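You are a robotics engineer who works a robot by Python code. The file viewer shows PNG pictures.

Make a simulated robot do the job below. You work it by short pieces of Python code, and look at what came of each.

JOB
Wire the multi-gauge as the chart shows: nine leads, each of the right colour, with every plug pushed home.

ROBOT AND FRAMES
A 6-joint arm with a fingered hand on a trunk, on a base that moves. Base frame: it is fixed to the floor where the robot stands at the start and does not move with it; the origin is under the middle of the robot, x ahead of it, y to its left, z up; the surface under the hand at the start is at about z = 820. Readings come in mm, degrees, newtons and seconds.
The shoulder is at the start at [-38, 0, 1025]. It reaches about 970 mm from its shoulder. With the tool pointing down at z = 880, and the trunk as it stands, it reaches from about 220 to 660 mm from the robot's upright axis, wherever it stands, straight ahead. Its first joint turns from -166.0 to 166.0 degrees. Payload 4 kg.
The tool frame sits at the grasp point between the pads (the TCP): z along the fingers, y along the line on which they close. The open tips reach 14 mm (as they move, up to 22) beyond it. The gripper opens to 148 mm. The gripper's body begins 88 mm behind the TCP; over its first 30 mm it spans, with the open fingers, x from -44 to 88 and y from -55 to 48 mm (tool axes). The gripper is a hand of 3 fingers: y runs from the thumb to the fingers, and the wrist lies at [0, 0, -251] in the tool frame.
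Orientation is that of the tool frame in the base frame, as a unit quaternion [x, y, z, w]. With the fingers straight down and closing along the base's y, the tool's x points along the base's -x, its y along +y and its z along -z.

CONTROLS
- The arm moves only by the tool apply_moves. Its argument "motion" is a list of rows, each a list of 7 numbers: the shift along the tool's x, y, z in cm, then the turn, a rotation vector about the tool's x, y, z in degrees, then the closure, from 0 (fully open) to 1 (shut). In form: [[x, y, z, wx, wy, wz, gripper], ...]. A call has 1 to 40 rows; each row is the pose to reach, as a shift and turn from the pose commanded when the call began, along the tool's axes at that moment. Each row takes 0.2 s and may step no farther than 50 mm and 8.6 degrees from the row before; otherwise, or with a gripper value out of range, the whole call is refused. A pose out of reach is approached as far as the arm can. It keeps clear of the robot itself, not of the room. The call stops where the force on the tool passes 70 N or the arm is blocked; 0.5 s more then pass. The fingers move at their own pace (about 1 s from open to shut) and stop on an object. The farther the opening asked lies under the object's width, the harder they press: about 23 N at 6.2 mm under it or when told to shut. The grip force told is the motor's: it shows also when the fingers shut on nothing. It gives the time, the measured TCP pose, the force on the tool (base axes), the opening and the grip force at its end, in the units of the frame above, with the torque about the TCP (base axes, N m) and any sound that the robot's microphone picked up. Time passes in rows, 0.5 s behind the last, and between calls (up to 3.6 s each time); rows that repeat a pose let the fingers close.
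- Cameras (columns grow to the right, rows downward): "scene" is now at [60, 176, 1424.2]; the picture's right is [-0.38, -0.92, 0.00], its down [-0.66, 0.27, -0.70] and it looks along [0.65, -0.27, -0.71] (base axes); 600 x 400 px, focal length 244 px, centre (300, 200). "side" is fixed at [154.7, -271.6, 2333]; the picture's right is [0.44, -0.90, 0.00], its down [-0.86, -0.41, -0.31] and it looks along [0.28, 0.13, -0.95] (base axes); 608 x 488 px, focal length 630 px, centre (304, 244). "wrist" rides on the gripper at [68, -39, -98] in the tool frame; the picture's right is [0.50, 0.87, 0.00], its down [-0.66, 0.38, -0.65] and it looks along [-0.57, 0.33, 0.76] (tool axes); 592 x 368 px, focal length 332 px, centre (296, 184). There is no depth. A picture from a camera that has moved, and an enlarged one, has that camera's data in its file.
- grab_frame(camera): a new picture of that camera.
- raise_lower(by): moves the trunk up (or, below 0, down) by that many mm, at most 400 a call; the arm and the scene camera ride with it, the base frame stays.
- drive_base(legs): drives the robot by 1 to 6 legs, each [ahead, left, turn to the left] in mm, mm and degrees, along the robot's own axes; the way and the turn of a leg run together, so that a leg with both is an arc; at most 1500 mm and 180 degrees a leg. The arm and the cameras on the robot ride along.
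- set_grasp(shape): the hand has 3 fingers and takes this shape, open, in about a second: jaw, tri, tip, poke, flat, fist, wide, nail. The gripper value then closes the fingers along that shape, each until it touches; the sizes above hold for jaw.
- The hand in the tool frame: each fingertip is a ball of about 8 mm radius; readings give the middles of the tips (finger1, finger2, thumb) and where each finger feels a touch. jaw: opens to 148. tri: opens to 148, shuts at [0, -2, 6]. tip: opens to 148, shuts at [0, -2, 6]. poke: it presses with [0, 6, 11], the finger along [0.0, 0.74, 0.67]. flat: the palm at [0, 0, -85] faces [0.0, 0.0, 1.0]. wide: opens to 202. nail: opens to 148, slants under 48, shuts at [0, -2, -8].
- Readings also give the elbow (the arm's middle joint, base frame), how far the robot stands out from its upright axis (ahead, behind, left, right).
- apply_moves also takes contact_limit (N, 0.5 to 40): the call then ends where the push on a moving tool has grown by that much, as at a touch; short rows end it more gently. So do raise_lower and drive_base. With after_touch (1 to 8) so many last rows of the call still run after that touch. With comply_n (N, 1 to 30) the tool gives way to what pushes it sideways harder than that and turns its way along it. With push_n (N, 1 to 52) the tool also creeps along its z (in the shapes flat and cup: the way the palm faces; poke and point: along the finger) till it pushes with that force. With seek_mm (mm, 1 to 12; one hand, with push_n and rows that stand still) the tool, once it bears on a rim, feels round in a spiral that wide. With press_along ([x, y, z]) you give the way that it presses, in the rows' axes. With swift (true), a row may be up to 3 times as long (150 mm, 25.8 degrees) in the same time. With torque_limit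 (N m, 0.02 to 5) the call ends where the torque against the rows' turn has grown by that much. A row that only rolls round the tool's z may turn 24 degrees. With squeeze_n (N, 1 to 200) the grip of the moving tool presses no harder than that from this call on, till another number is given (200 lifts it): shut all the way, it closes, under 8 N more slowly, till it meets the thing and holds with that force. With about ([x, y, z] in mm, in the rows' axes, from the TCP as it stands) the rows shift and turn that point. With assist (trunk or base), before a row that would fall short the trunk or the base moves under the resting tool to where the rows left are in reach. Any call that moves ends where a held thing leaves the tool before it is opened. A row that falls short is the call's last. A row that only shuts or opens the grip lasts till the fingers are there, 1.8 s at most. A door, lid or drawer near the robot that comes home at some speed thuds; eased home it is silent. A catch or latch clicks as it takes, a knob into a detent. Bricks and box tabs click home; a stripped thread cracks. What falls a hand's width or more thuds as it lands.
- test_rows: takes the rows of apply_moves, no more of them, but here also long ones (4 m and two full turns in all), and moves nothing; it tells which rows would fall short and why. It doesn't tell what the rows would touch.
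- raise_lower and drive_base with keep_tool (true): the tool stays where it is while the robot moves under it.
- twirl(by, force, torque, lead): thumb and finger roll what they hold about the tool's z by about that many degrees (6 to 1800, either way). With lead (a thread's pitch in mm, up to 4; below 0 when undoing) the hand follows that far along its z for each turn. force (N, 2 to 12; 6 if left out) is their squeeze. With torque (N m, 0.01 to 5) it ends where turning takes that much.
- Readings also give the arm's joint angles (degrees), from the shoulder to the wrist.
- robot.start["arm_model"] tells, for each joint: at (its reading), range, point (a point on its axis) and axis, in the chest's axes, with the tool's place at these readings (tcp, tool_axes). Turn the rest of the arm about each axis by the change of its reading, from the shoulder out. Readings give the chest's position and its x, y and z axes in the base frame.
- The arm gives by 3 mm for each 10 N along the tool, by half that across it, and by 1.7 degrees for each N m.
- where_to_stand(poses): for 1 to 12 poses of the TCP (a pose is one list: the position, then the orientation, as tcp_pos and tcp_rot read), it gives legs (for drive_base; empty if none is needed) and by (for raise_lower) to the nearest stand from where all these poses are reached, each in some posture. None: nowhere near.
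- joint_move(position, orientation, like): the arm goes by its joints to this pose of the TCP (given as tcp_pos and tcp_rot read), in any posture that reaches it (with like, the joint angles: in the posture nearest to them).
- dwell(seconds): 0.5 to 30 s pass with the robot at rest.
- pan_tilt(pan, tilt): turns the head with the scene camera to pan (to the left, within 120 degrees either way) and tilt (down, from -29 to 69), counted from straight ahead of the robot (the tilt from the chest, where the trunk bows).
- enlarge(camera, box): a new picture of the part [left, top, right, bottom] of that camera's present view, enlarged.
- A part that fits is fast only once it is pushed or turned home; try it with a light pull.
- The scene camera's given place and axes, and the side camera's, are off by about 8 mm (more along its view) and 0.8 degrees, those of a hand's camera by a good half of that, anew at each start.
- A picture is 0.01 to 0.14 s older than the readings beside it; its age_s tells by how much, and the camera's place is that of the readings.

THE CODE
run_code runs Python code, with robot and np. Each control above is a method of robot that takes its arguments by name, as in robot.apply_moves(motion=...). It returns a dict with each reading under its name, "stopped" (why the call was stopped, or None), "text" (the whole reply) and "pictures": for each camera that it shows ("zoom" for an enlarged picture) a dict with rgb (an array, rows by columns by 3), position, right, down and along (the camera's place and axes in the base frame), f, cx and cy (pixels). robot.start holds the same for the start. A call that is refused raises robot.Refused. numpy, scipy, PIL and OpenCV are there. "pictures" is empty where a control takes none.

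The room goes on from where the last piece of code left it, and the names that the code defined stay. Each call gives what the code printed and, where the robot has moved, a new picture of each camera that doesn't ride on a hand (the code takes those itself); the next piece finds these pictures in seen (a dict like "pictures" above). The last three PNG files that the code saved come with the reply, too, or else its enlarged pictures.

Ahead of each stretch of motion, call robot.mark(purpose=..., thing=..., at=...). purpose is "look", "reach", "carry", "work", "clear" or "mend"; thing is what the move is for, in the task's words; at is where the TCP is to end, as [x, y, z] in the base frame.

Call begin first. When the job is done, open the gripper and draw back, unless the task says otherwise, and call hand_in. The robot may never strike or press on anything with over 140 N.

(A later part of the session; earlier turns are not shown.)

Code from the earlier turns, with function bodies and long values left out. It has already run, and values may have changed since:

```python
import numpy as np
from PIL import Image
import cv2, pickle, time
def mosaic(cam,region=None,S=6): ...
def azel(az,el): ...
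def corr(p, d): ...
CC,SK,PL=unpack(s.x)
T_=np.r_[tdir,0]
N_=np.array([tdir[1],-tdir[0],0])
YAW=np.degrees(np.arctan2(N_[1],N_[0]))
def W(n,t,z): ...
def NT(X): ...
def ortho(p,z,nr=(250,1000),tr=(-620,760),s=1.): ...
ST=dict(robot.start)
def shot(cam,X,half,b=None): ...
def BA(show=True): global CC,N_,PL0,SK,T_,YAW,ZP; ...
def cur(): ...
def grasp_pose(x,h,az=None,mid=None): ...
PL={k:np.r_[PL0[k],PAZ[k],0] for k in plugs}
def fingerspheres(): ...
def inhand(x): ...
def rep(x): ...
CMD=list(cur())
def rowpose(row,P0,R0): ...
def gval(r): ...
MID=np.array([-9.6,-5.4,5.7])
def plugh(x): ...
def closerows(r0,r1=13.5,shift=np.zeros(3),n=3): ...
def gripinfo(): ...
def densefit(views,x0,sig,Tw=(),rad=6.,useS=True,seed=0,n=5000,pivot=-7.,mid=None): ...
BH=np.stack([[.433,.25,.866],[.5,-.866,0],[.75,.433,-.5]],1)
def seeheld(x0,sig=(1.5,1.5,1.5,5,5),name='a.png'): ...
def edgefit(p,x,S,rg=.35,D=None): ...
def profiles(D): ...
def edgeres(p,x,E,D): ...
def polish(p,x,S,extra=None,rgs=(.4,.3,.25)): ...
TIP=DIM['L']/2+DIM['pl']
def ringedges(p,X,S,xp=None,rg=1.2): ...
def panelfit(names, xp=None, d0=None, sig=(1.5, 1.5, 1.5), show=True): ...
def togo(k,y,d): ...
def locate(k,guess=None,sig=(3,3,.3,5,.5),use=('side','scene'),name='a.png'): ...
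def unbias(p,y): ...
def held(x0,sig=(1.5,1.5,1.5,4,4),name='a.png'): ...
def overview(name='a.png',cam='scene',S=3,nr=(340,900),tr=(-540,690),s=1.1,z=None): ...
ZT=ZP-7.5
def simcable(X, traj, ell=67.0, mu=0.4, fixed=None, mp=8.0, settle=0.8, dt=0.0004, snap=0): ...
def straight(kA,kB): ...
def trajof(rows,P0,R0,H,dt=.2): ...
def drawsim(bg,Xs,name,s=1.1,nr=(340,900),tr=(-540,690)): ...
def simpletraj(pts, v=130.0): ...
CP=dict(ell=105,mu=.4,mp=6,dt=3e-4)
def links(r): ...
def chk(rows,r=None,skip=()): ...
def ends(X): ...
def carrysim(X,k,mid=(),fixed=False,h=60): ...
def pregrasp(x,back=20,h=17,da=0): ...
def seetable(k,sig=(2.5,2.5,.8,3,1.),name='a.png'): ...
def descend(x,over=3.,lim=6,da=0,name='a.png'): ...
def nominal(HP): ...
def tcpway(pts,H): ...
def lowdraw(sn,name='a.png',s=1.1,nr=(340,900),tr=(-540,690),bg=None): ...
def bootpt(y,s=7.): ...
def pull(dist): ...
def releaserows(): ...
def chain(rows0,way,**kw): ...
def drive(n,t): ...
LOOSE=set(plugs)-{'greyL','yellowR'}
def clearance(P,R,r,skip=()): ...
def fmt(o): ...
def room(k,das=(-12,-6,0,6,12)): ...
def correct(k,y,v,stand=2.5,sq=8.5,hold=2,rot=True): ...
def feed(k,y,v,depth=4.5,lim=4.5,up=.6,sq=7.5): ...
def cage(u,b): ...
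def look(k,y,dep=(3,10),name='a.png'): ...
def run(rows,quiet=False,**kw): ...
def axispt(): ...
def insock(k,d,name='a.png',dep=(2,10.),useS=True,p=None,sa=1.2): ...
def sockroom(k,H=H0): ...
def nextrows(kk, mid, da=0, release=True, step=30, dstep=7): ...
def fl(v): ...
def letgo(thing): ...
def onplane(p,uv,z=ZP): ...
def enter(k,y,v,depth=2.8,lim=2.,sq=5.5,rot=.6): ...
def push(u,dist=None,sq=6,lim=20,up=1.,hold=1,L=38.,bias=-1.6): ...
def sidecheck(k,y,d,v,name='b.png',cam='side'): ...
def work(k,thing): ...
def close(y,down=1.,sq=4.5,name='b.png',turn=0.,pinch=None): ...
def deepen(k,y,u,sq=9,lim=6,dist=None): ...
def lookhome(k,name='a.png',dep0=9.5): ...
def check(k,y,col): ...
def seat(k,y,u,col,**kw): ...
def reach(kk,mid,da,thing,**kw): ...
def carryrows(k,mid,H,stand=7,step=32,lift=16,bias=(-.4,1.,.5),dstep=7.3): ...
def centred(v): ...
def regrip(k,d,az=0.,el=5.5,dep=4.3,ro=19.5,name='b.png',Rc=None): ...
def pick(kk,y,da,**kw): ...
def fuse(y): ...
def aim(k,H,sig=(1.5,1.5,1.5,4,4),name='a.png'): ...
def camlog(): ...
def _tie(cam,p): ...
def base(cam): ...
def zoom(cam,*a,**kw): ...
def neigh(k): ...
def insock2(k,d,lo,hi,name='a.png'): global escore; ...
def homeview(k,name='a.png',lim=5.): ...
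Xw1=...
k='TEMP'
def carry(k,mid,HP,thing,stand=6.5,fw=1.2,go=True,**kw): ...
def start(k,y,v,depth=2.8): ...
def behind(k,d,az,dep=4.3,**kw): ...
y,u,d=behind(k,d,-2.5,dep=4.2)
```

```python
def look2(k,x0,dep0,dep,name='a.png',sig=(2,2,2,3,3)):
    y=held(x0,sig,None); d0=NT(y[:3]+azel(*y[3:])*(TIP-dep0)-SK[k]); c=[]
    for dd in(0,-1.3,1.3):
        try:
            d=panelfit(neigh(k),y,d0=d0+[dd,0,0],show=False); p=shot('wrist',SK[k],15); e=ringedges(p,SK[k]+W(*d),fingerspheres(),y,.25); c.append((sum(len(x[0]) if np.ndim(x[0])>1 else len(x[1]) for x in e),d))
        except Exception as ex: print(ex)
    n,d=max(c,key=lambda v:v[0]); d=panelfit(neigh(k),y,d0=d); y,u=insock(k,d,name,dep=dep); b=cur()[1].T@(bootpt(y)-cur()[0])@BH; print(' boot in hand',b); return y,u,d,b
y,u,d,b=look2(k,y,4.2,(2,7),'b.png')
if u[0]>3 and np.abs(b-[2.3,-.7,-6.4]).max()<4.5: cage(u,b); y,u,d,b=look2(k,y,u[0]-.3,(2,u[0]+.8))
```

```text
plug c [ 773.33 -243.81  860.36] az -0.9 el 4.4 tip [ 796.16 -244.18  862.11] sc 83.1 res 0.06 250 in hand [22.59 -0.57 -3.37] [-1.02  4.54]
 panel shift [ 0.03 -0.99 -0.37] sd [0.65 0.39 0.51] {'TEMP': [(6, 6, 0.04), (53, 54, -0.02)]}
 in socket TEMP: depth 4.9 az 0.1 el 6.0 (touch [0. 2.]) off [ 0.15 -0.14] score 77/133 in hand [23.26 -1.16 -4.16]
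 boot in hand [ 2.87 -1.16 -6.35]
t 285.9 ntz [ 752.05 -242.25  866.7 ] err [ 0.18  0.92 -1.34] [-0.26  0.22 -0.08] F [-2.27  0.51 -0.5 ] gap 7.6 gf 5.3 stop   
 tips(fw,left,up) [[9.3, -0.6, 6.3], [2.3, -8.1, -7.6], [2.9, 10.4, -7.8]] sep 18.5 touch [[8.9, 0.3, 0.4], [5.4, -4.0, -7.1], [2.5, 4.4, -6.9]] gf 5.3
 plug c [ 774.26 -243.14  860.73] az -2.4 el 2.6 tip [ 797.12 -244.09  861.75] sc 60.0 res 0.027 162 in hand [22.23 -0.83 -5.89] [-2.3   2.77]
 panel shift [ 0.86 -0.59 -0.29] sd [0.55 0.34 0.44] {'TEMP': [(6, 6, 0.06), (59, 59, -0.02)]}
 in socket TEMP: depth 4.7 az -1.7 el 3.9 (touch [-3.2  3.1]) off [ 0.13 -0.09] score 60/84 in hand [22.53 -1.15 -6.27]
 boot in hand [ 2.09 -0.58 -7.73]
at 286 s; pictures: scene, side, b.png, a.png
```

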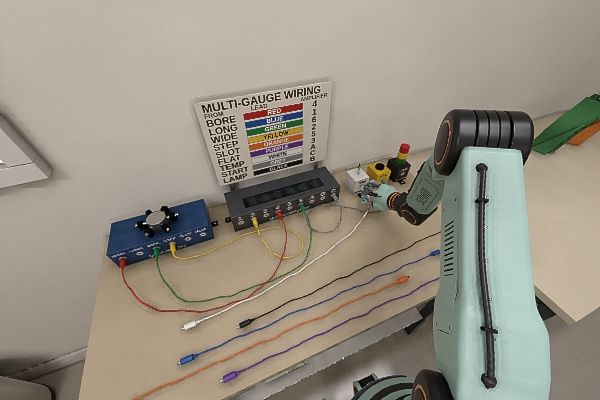

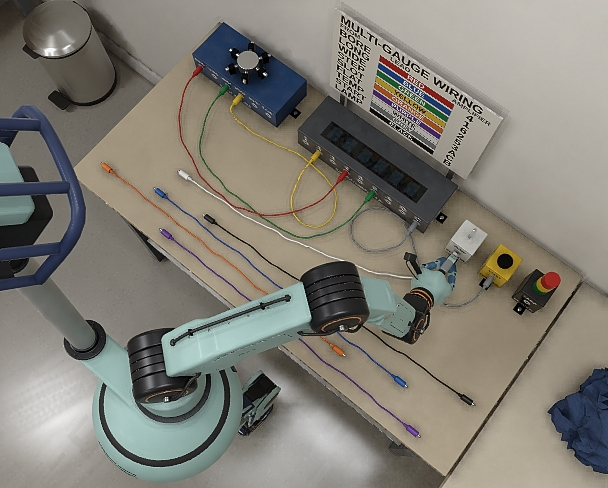

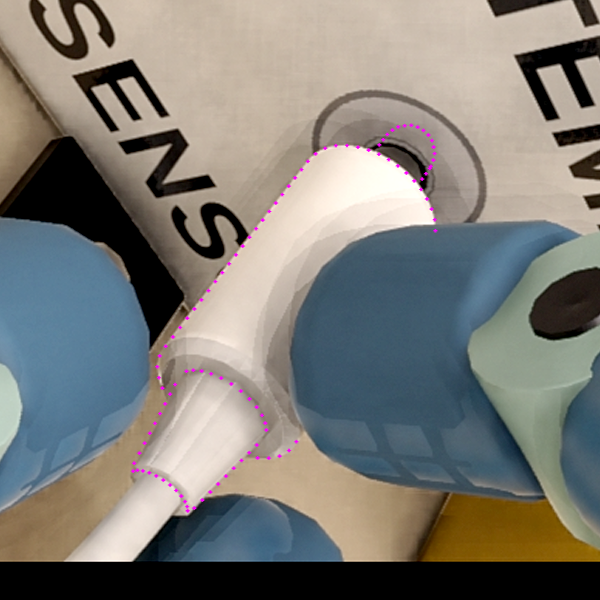

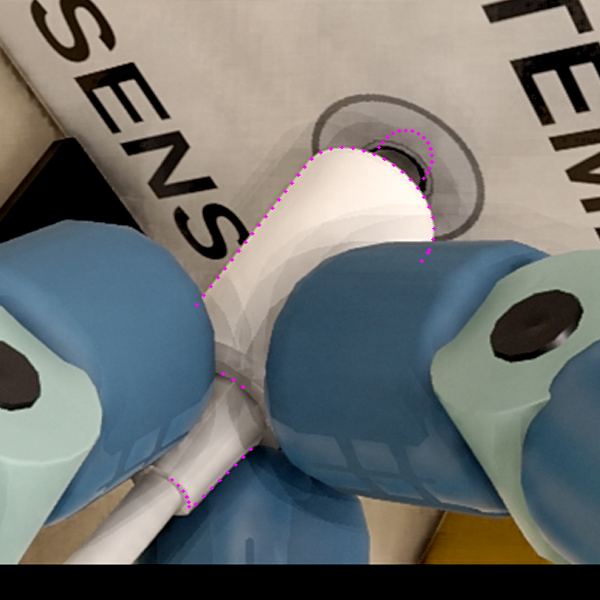

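```python
y,u,d=seat(k,y,u,'white',bias=0.,up=1.2)
```

```text
t 287.9 ntz [ 760.38 -244.15  870.1 ] err [-3.67  0.12 -1.04] [0.03 0.39 0.06] F [-11.94  -0.25  -0.9 ] gap 10.2 gf 4.7 stop   snap
 tips(fw,left,up) [[7.1, 0.3, 4.8], [0.9, -8.6, -8.2], [1.3, 10.0, -8.5]] sep 18.6 touch [[7.9, -0.2, 0.2], [4.6, -4.5, -7.8], [3.6, 6.2, -7.8]] gf 4.7
 dist 12.2 heard snap
 plug c [ 779.9  -245.05  862.01] az -0.6 el -1.4 tip [ 802.79 -245.3   861.45] sc 54.0 res 0.024 133 in hand [19.57 -0.93 -7.96] [-0.68 -1.02]
 panel shift [ 0.39 -1.27  0.31] sd [0.77 0.48 0.72] {'TEMP': [(0, 0, None), (37, 37, -0.02)]}
 in socket TEMP: depth 9.9 az -1.1 el -1.5 (touch [-3.  -0.1]) off [-0.07  0.04] score 54/76 in hand [18.92 -0.5  -7.32]
t 289.2 ntz [ 758.03 -244.17  869.9 ] err [ 3.26  0.1  -0.04] [-0.19 -0.02 -0.03] F [ 0.72 -0.45  0.4 ] gap 8.9 gf 3.8 stop   
 pull mean F [ 1.23 -0.01 -0.3 ]
 plug c [ 780.27 -244.87  861.69] az 0.6 el -0.5 tip [ 803.17 -244.64  861.5 ] sc 59.2 res 0.023 144 in hand [22.24 -0.66 -8.22] [ 0.6 -0.5]
 panel shift [ 0.84 -0.83  0.05] sd [0.75 0.46 0.66] {'TEMP': [(0, 0, None), (40, 41, -0.02)]}
 in socket TEMP: depth 9.9 az 0.1 el -0.7 (touch [-0.6 -0.8]) off [-0.14  0.04] score 58/85 in hand [21.7 -0.3 -7.7]
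{'C': 'grey', '2': 'yellow', 'STEP': 'yellow', 'WIDE': 'green', 'BORE': 'red', '4': 'red', '6': 'green', 'START': 'grey', 'TEMP': 'white'}
at 289 s; pictures: scene, side, a.png, b.png
```

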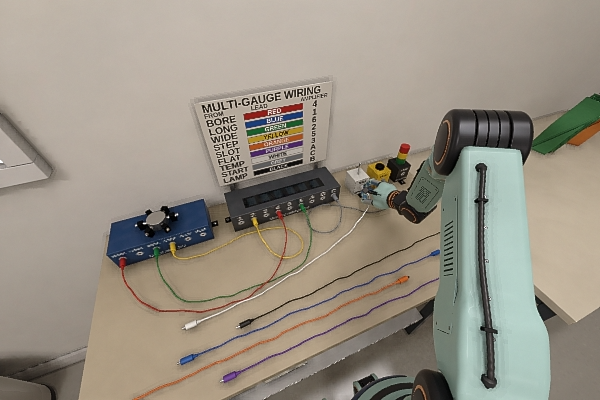

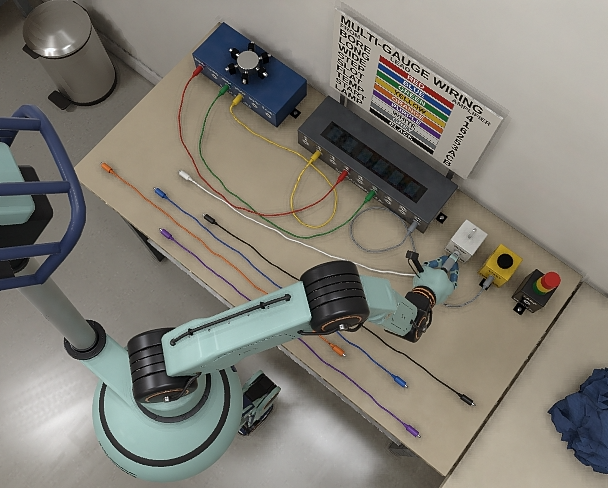

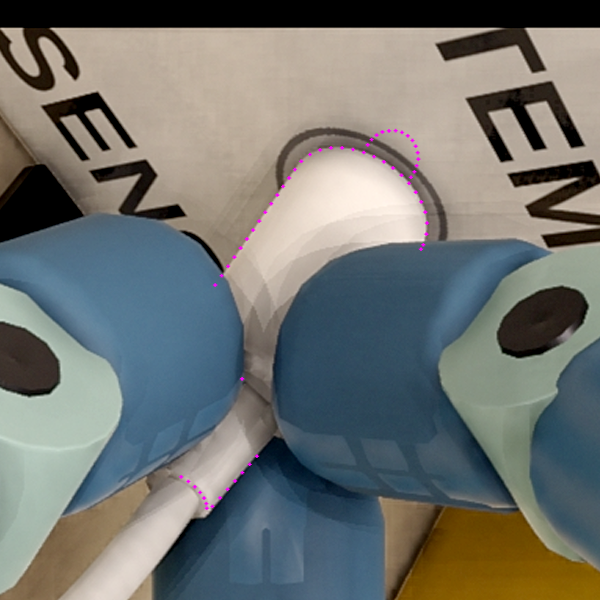

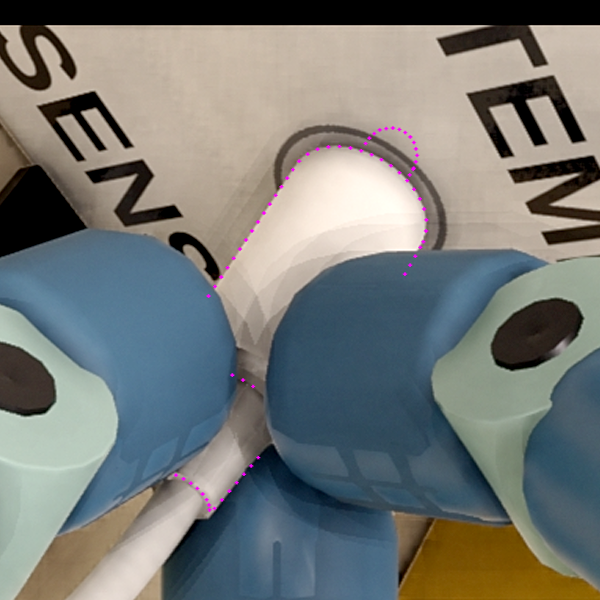

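```python
letgo('white lead, plug in TEMP')
kk='whiteL'; g=PL[kk].copy(); g[:3]=W(*Xw1[-2][:2],ZP)+T_*5; g[3]=YAW+92; locate(kk,g,sig=(8,8,.3,6,.5),use=('side','scene'),name='c.png')
BG=ortho(corr(mosaic('side',S=2),CC['side']),ZP-4,nr=(340,900),tr=(-540,690),s=1.1)
def pts(X,k,mid,h=60):
    a0=np.degrees(np.arctan2(*(X[0]-X[2])[[1,0]])); t=SK[k]@T_; n=SK[k]@N_
    return [(*X[0,:2],7,a0),(*X[0,:2],25,a0)]+list(mid)+[(n-35,t,h-10,0),(n,t,40,0)]
for nm,mid in(('a',[(520,435,50,90),(500,340,90,75),(510,180,115,48),(590,30,110,20),(690,-28,85,4),(742,-33,58,0)]),('b',[(555,435,50,82),(590,350,90,60),(610,200,115,36),(650,50,110,14),(700,-25,85,3),(742,-33,58,0)])):
    X,sn=simcable(Xw1[::-1],simpletraj(pts(Xw1[::-1],'A',mid),v=170),fixed=True,snap=.8,**CP); lowdraw(sn+[X],nm+'.png')
```

```text
t 290.5 ntz [ 747.89 -243.81  895.5 ] err [ 1.13  0.46 -0.44] [-0.13  0.17 -0.01] F [-0.3  -0.48  0.7 ] gap 25.5 gf 0.0 stop   
side whiteL c [535.54 427.29 828.69] az 91.3 el 0.1 tip [535.01 450.19 828.74] 0.62
scene whiteL c [535.6  426.81 828.63] az 91.8 el 0.1 tip [534.88 449.7  828.67] 0.65
at 290 s; pictures: scene, side, c.png, a.png, b.png
```

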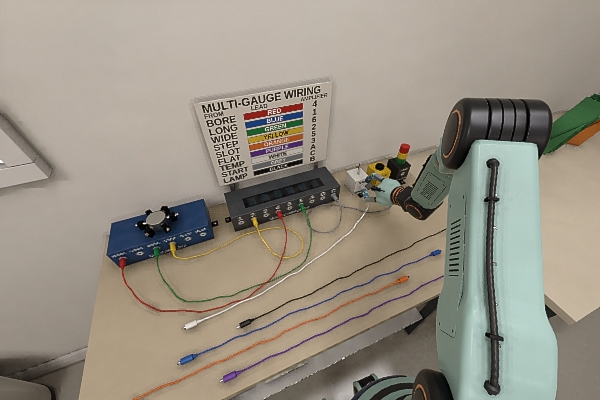

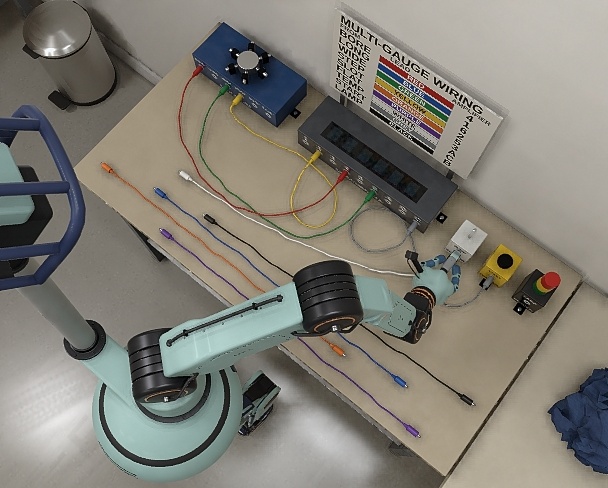

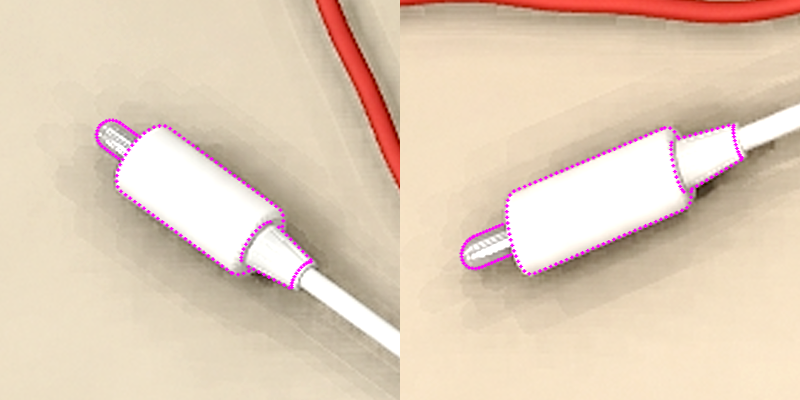

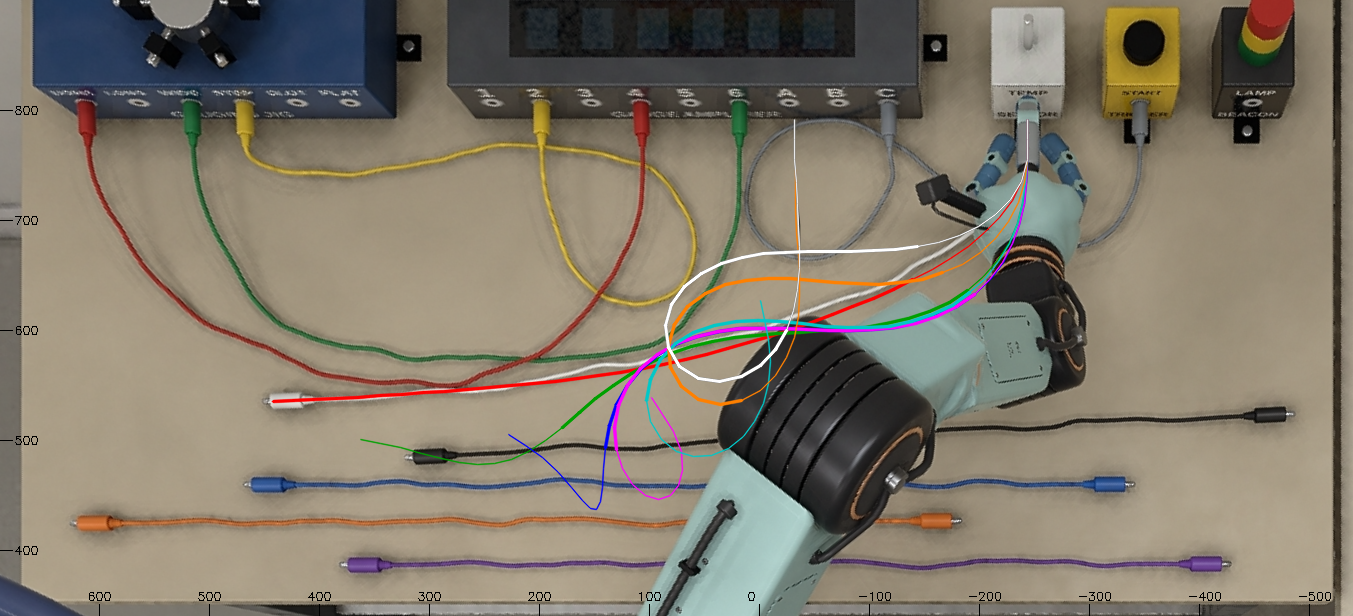

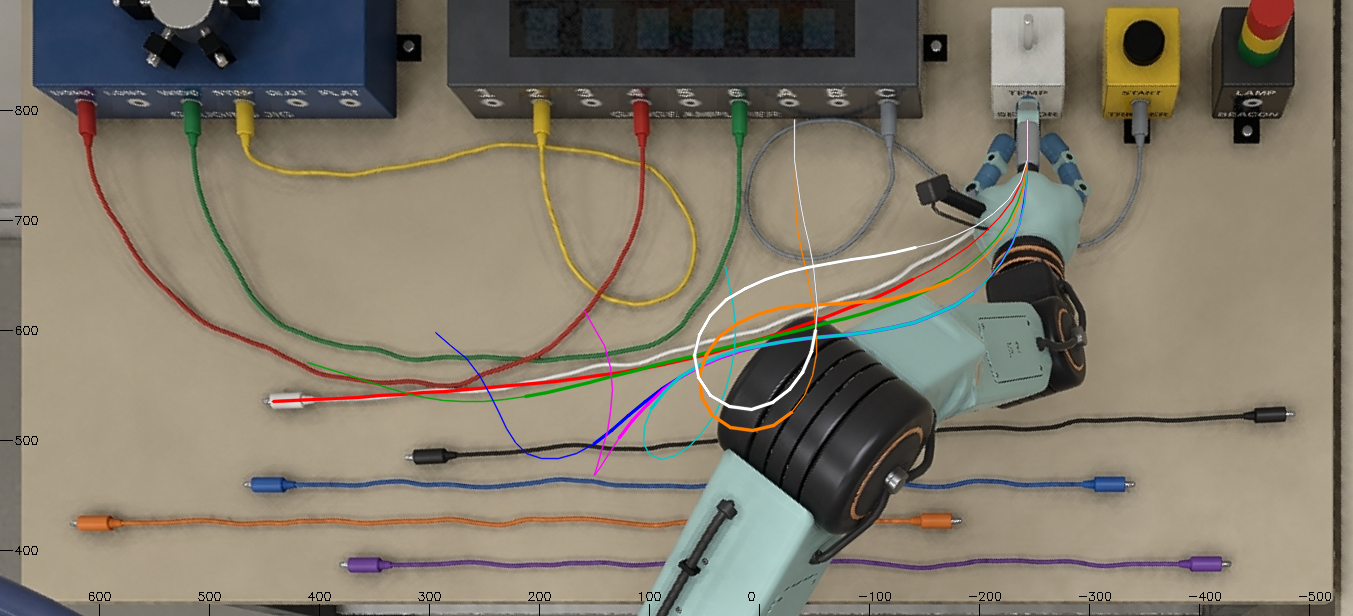

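```python
sockroom('A'); da=-11; room(kk,(da,))
rows=nextrows(kk,[(715,-180,105,8),(640,100,115,45),(555,320,90,76)],da,release=False,step=44,dstep=7.5); chk(rows)
```

```text
-10 feed {'amp': (4.7, 0), 'plug6': (1.1, 50), 'table': (30.2, 27)} open {'amp': (2.6, 0), 'plug6': (-0.3, 50), 'table': (28.9, 21)}
0 feed {'amp': (4.7, 0), 'plug6': (8.2, 48), 'table': (30.2, 27)} open {'amp': (2.6, 0), 'plug6': (6.1, 47), 'table': (28.9, 21)}
10 feed {'amp': (4.8, 0), 'plug6': (13.6, 44), 'table': (30.2, 27)} open {'amp': (2.8, 0), 'plug6': (11.0, 43), 'table': (28.9, 21)}
cage {'plug6': (14.4, 45), 'table': (20.8, 21)} home {'amp': (13.5, 0), 'plug6': (12.4, 47), 'table': (27.7, 27)}
-11 {'table': (-1.8, 21)} {'table': (-3.1, 27)}
19 rows; clearance {'table': (14.7, 21, 18)} | every row is in reach
at 290 s; pictures: scene, side
```

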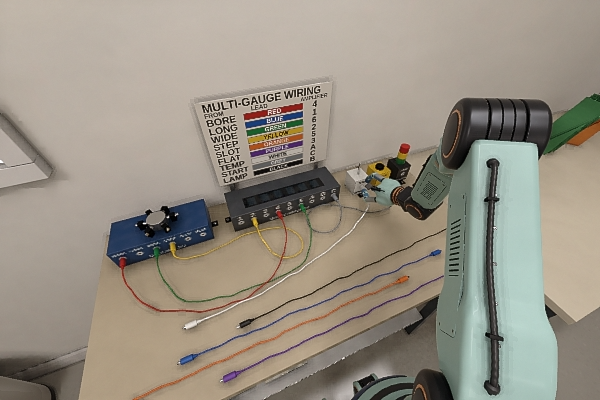

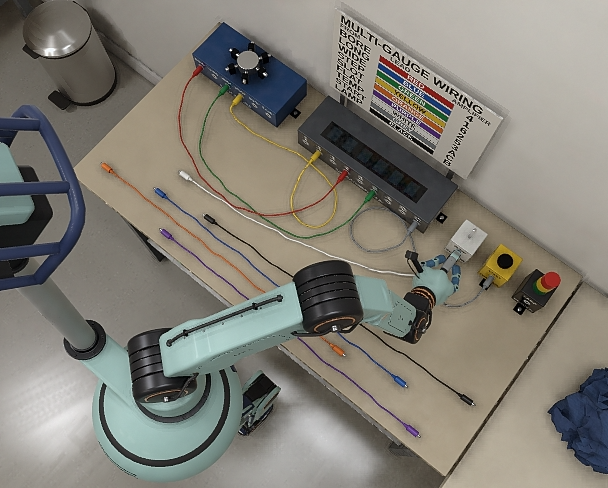

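```python
da=-3; y=reach(kk,[(715,-180,105,8),(640,100,115,48),(552,320,90,82)],da,'white lead, left plug',step=44,dstep=7.5)
Image.fromarray(base('wrist')['rgb']).save('b.png')
ob=ortho(corr(base('wrist'),CC['wrist']),ZT+2.2,nr=(490,620),tr=(340,480),s=5)
Pq,Rq=grasp_pose(y,0,az=y[3]+da,mid=MID)
for l in links(21.5)[21:35]:
    X=NT(Pq+Rq@l[:3]); cv2.circle(ob,(int((480-X[1])*5),int((620-X[0])*5)),3,(0,0,255) if X[2]-l[3]-ZT<3 else (0,255,255),-1)
Image.fromarray(ob).save('c.png')
```

```text
19 rows; clearance {'table': (14.7, 21, 18)} | every row is in reach
t 294.7 ntz [536.06 402.61 858.4 ] err [0.8  1.22 0.34] [ 0.01 -0.09 -0.19] F [-0.24  0.15  0.2 ] gap 25.6 gf 0.0 stop   
 table whiteL c [535.51 428.44 828.59] az 92.6 el 0.7 tip [534.46 451.32 828.86] moved [-0.09  1.63 -0.04] 0.8 sc 89.5 res 0.039 236
at 295 s; pictures: scene, side, a.png, b.png, c.png
```

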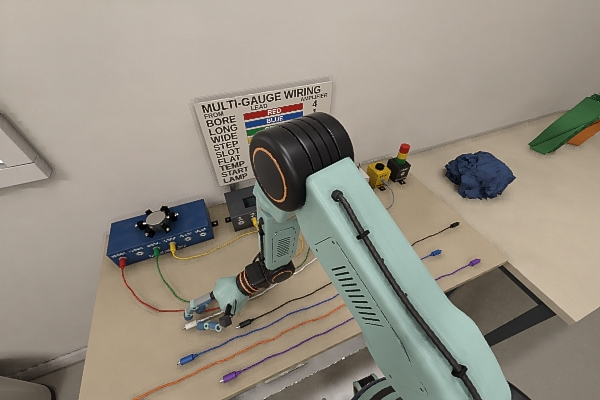

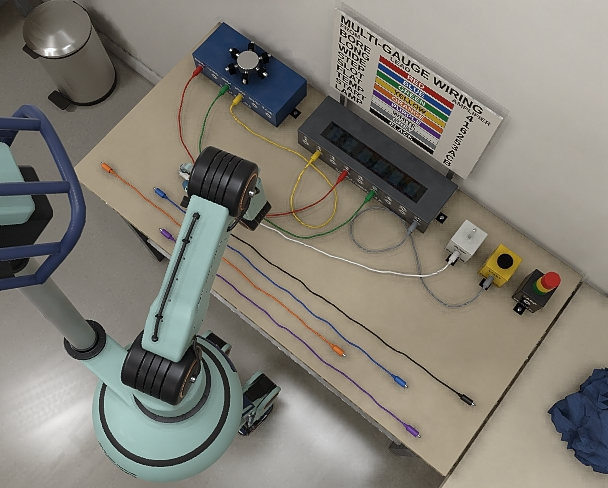

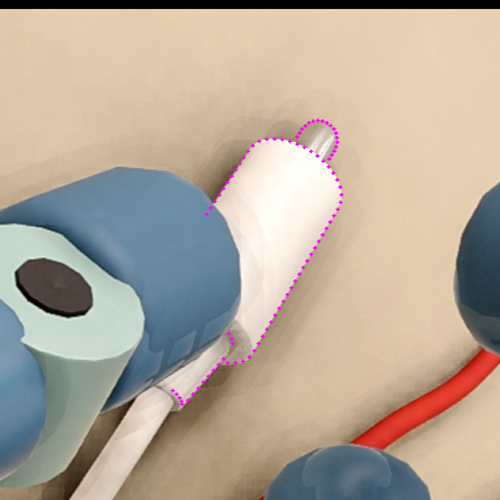

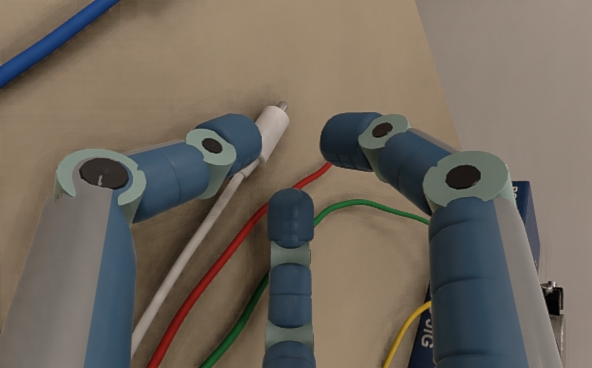

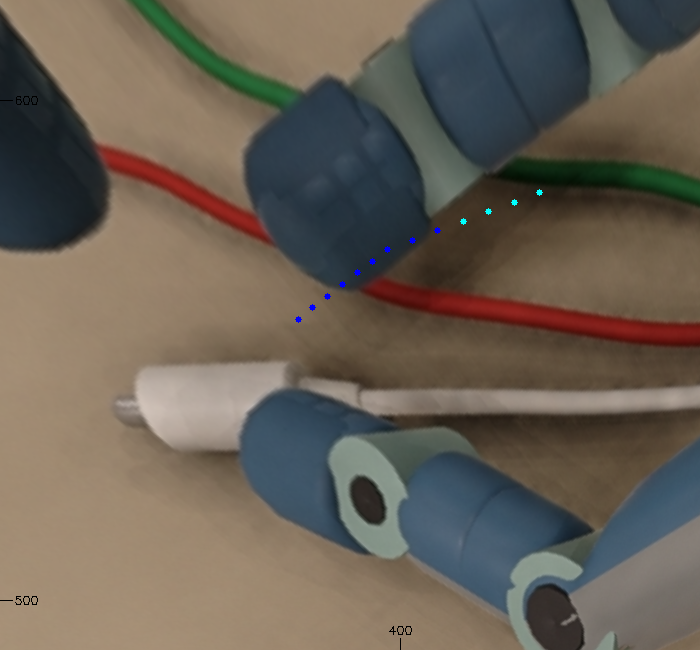

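```python
y=descend(y,da=da-3); H=inhand(y); print('above axis',(np.array(ST['fingertips'])@BH)[1:,2]-(H[0]@BH)[2]); Image.fromarray(base('wrist')['rgb']).save('b.png')
```

```text
t 296.9 ntz [536.38 421.04 839.  ] err [ 1.48 -0.77  0.  ] [ 0.   -0.07  0.19] F [-0.2  -0.04  2.3 ] gap 27.0 gf 0.1 stop stopped in row 7: the force on the tool changed by as much as was aske  
 tips(fw,left,up) [[15.8, -0.6, 16.0], [-0.1, -17.9, -9.9], [0.0, 18.4, -12.2]] sep 36.3 touch [] gf 0.1
 at table c [536.3 426.5 826.9] az 92.1 el -0.2 tip [535.45 449.39 826.84] sc 125.5 0.029 306 in hand [  5.45   0.39 -12.1 ] [ 5.29 -0.15]
above axis [ 2.2  -0.06]
at 297 s; pictures: scene, side, a.png, b.png
```

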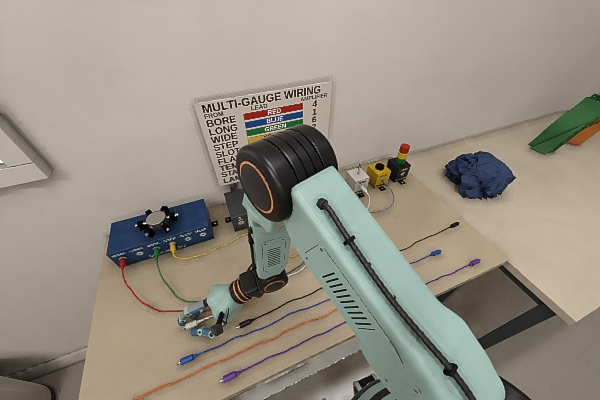

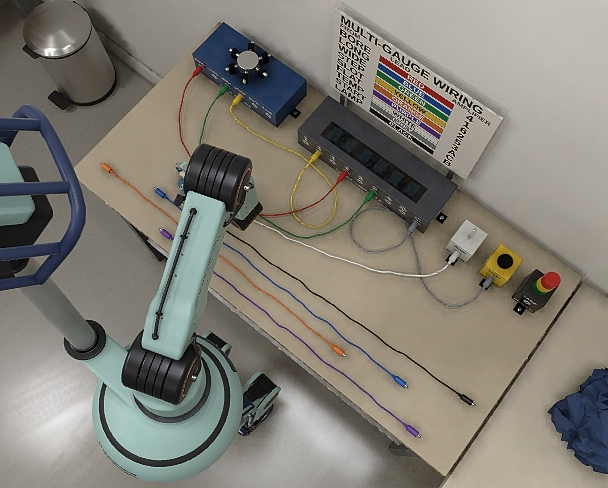

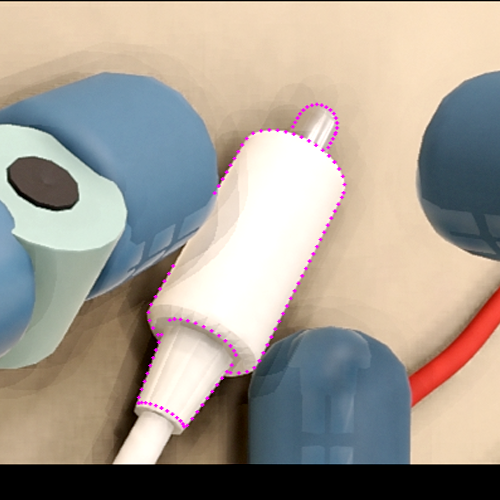

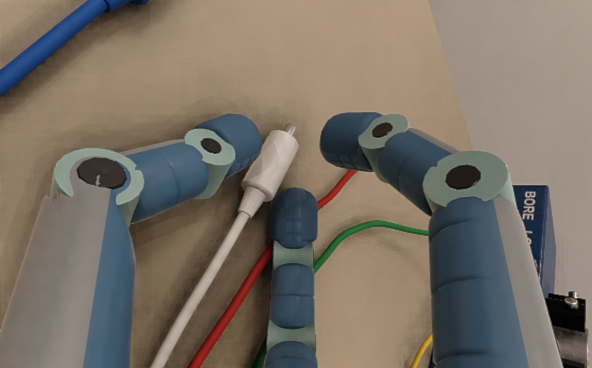

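```python
y=close(y,down=1.3,sq=4.5,turn=2); LOOSE.discard(kk); HP=inhand(y); k='A'
mid=[(522,435,50,90),(505,340,90,75),(520,180,115,48),(595,30,110,20),(690,-28,85,4),(742,-33,58,0)]
rows,H,_=carry(k,mid,HP,'',go=False,step=40,bias=(-1.5,-.5,.3))
```

```text
above axis [ 2.2 -0.1] shift -0.4 0.3
t 298.3 ntz [535.82 420.81 836.8 ] err [0.59 0.49 2.14] [ 0.16 -0.02 -0.24] F [ 0.91 -0.41  3.7 ] gap 20.2 gf 4.3 stop   
 tips(fw,left,up) [[9.1, -0.1, 9.8], [0.8, -13.7, -5.7], [-0.2, 12.9, -8.6]] sep 26.7 touch [None, [0.7, -7.2, -7.0], [3.1, 7.5, -13.2]] gf 4.3
 plug c [535.92 427.21 828.7 ] az 92.7 el -0.6 tip [534.86 450.08 828.47] sc 87.0 res 0.038 228 in hand [ 6.38  0.08 -8.12] [ 4.25 -0.73]
20 rows; clearance {'table': (7.7, 27, 0), 'plug6': (13.9, 47, 19)} | would fall short: row 6, 7, 8, 9, 10, 11, 12, 13, 14, 15, 16 (row 6: joint 3 at its end (1 is at the shoulder); short by 17.0 mm and 3.0 degrees; another posture of the arm reaches the last pose; with assist the robot looks for a place from which the rows are in reach)
not run
at 298 s; pictures: scene, side, b.png
```

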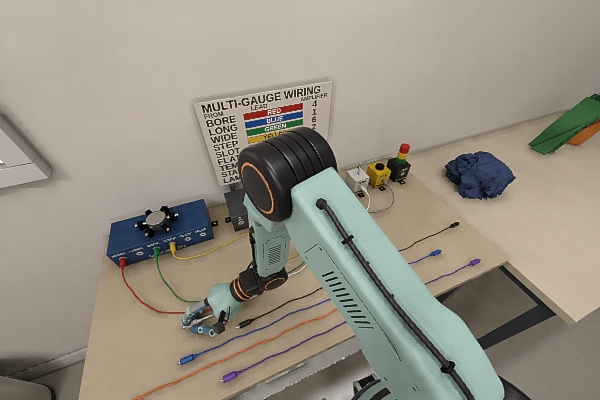

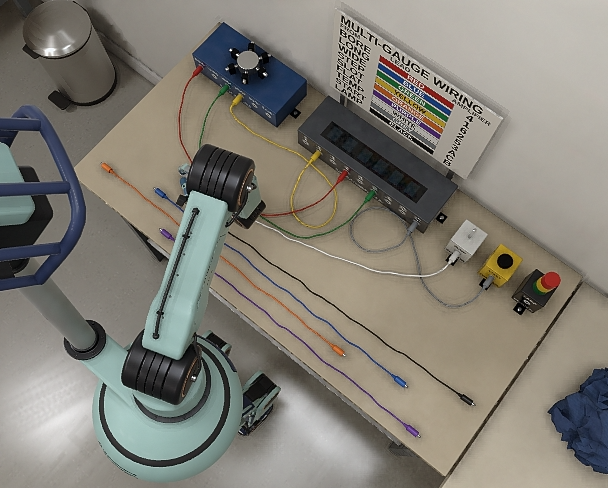

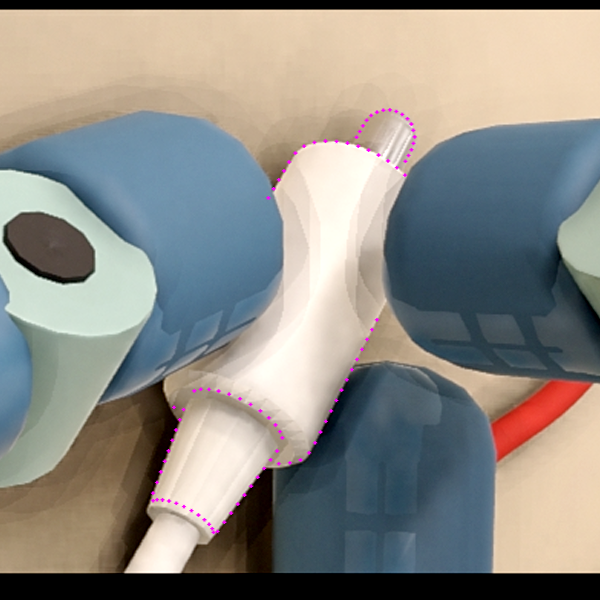

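```python
for nm,mid in(('a',[(545,432,50,88),(572,340,92,77),(645,185,118,54),(700,50,112,24),(735,-22,80,4)]),('b',[(545,432,50,86),(590,350,80,70),(665,200,95,45),(712,60,90,18),(740,-22,70,3)])):
    rows,H,_=carry(k,mid,HP,'',go=False,step=40,bias=(-1.5,-.5,.3))
    X,sn=simcable(Xw1[::-1],trajof(rows,*CMD,H),fixed=True,snap=.6,**CP); lowdraw(sn+[X],nm+'.png')
```

```text
19 rows; clearance {'table': (7.8, 27, 0), 'plug6': (13.9, 47, 18)} | every row is in reach
not run
17 rows; clearance {'table': (8.2, 27, 0), 'plug6': (13.9, 47, 16)} | every row is in reach
not run
at 298 s; pictures: scene, side, a.png, b.png
```

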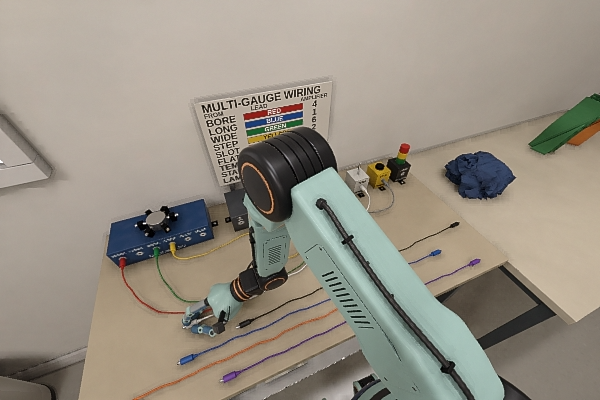

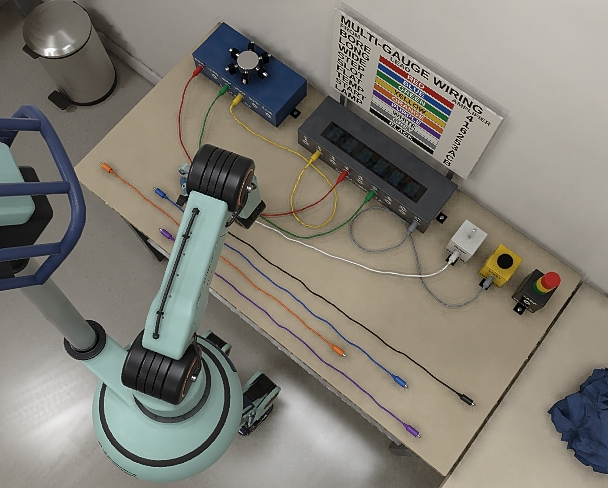

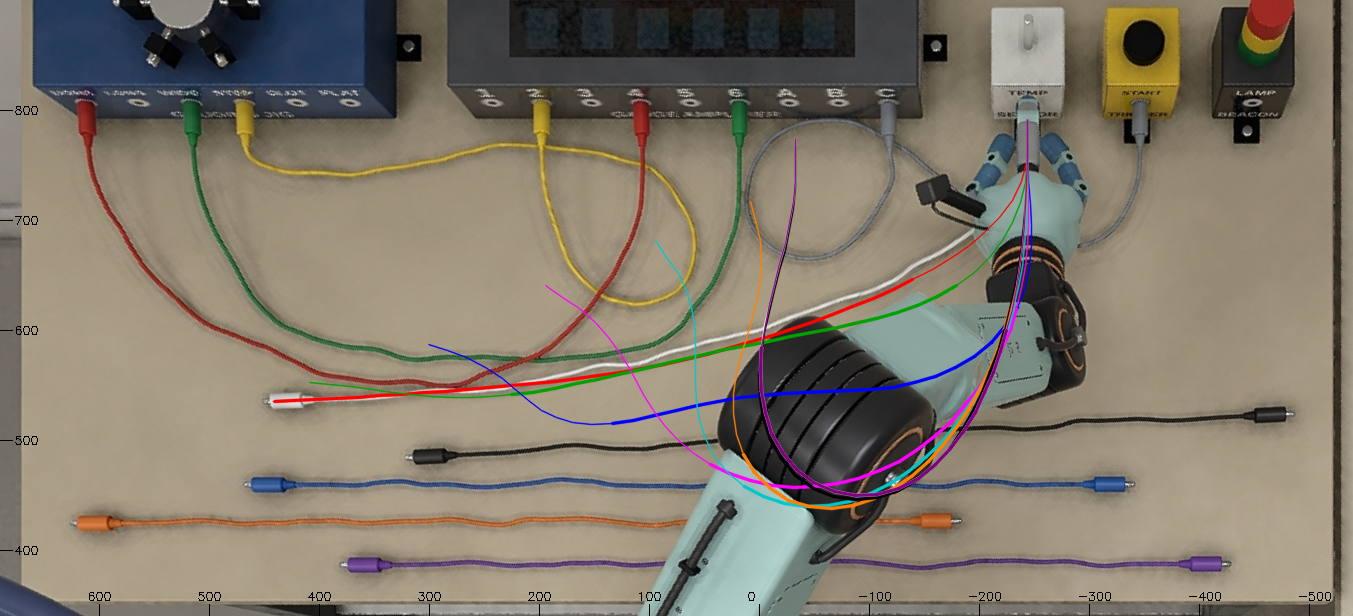

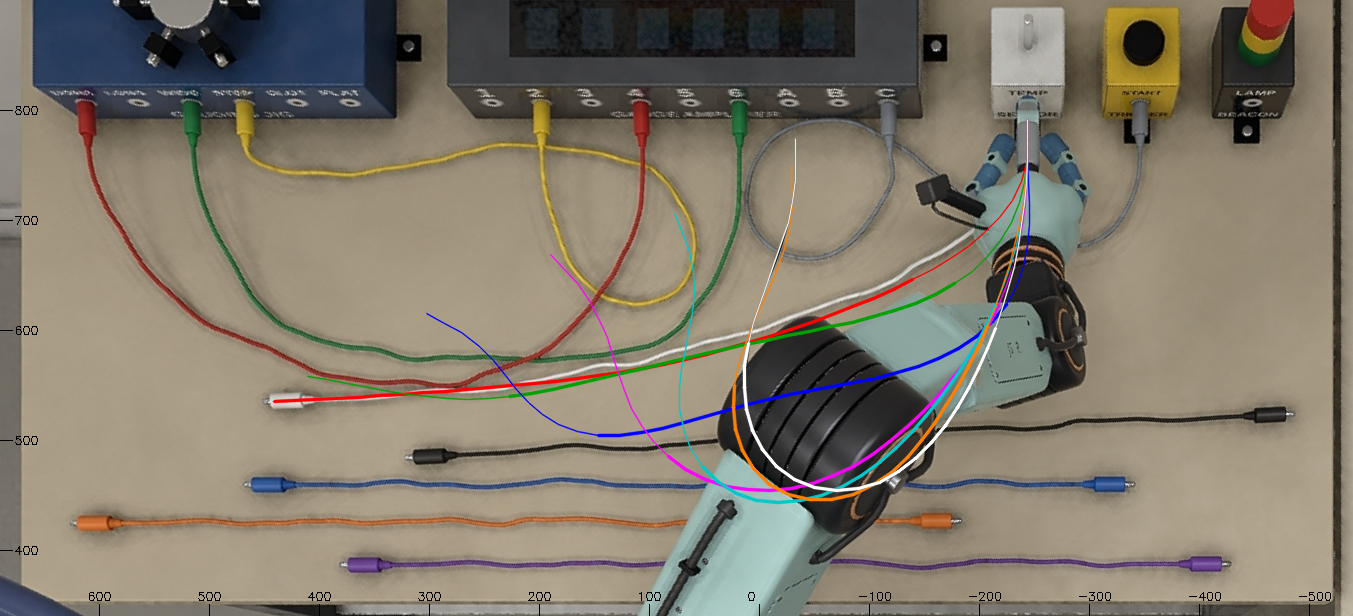

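```python
CAND={'a':[(528,432,50,90),(515,335,95,85),(520,180,125,76),(555,45,120,56),(630,-22,100,26),(700,-32,78,6),(742,-33,58,0)],
'b':[(520,435,55,84),(515,380,110,62),(560,260,160,56),(590,110,165,52),(630,0,130,30),(700,-30,85,6),(742,-33,58,0)],
'c':[(525,432,50,90),(500,335,95,88),(490,180,115,84),(510,40,115,66),(590,-40,100,34),(690,-40,78,8),(742,-33,58,0)]}
for nm,mid in CAND.items():
    rows,H,_=carry(k,mid,HP,'',go=False,step=42,bias=(-1.5,-.5,.3))
    X,sn=simcable(Xw1[::-1],trajof(rows,*CMD,H),fixed=True,snap=.6,**CP); lowdraw(sn+[X],nm+'.png')
```

```text
22 rows; clearance {'table': (8.8, 27, 0), 'plug6': (13.9, 47, 21)} | every row is in reach
not run
22 rows; clearance {'table': (8.9, 27, 0), 'plug6': (13.9, 47, 21)} | would fall short: row 6, 7, 8, 9, 10, 11, 12, 13, 14, 15, 16, 17, 18 (row 6: joint 3 at its end (1 is at the shoulder); short by 29.0 mm and 4.0 degrees; another posture of the arm reaches the last pose; with assist the robot looks for a place from which the rows are in reach)
not run
24 rows; clearance {'table': (8.4, 27, 0), 'plug6': (13.9, 47, 23)} | every row is in reach
not run
at 298 s; pictures: scene, side, a.png, b.png, c.png
```

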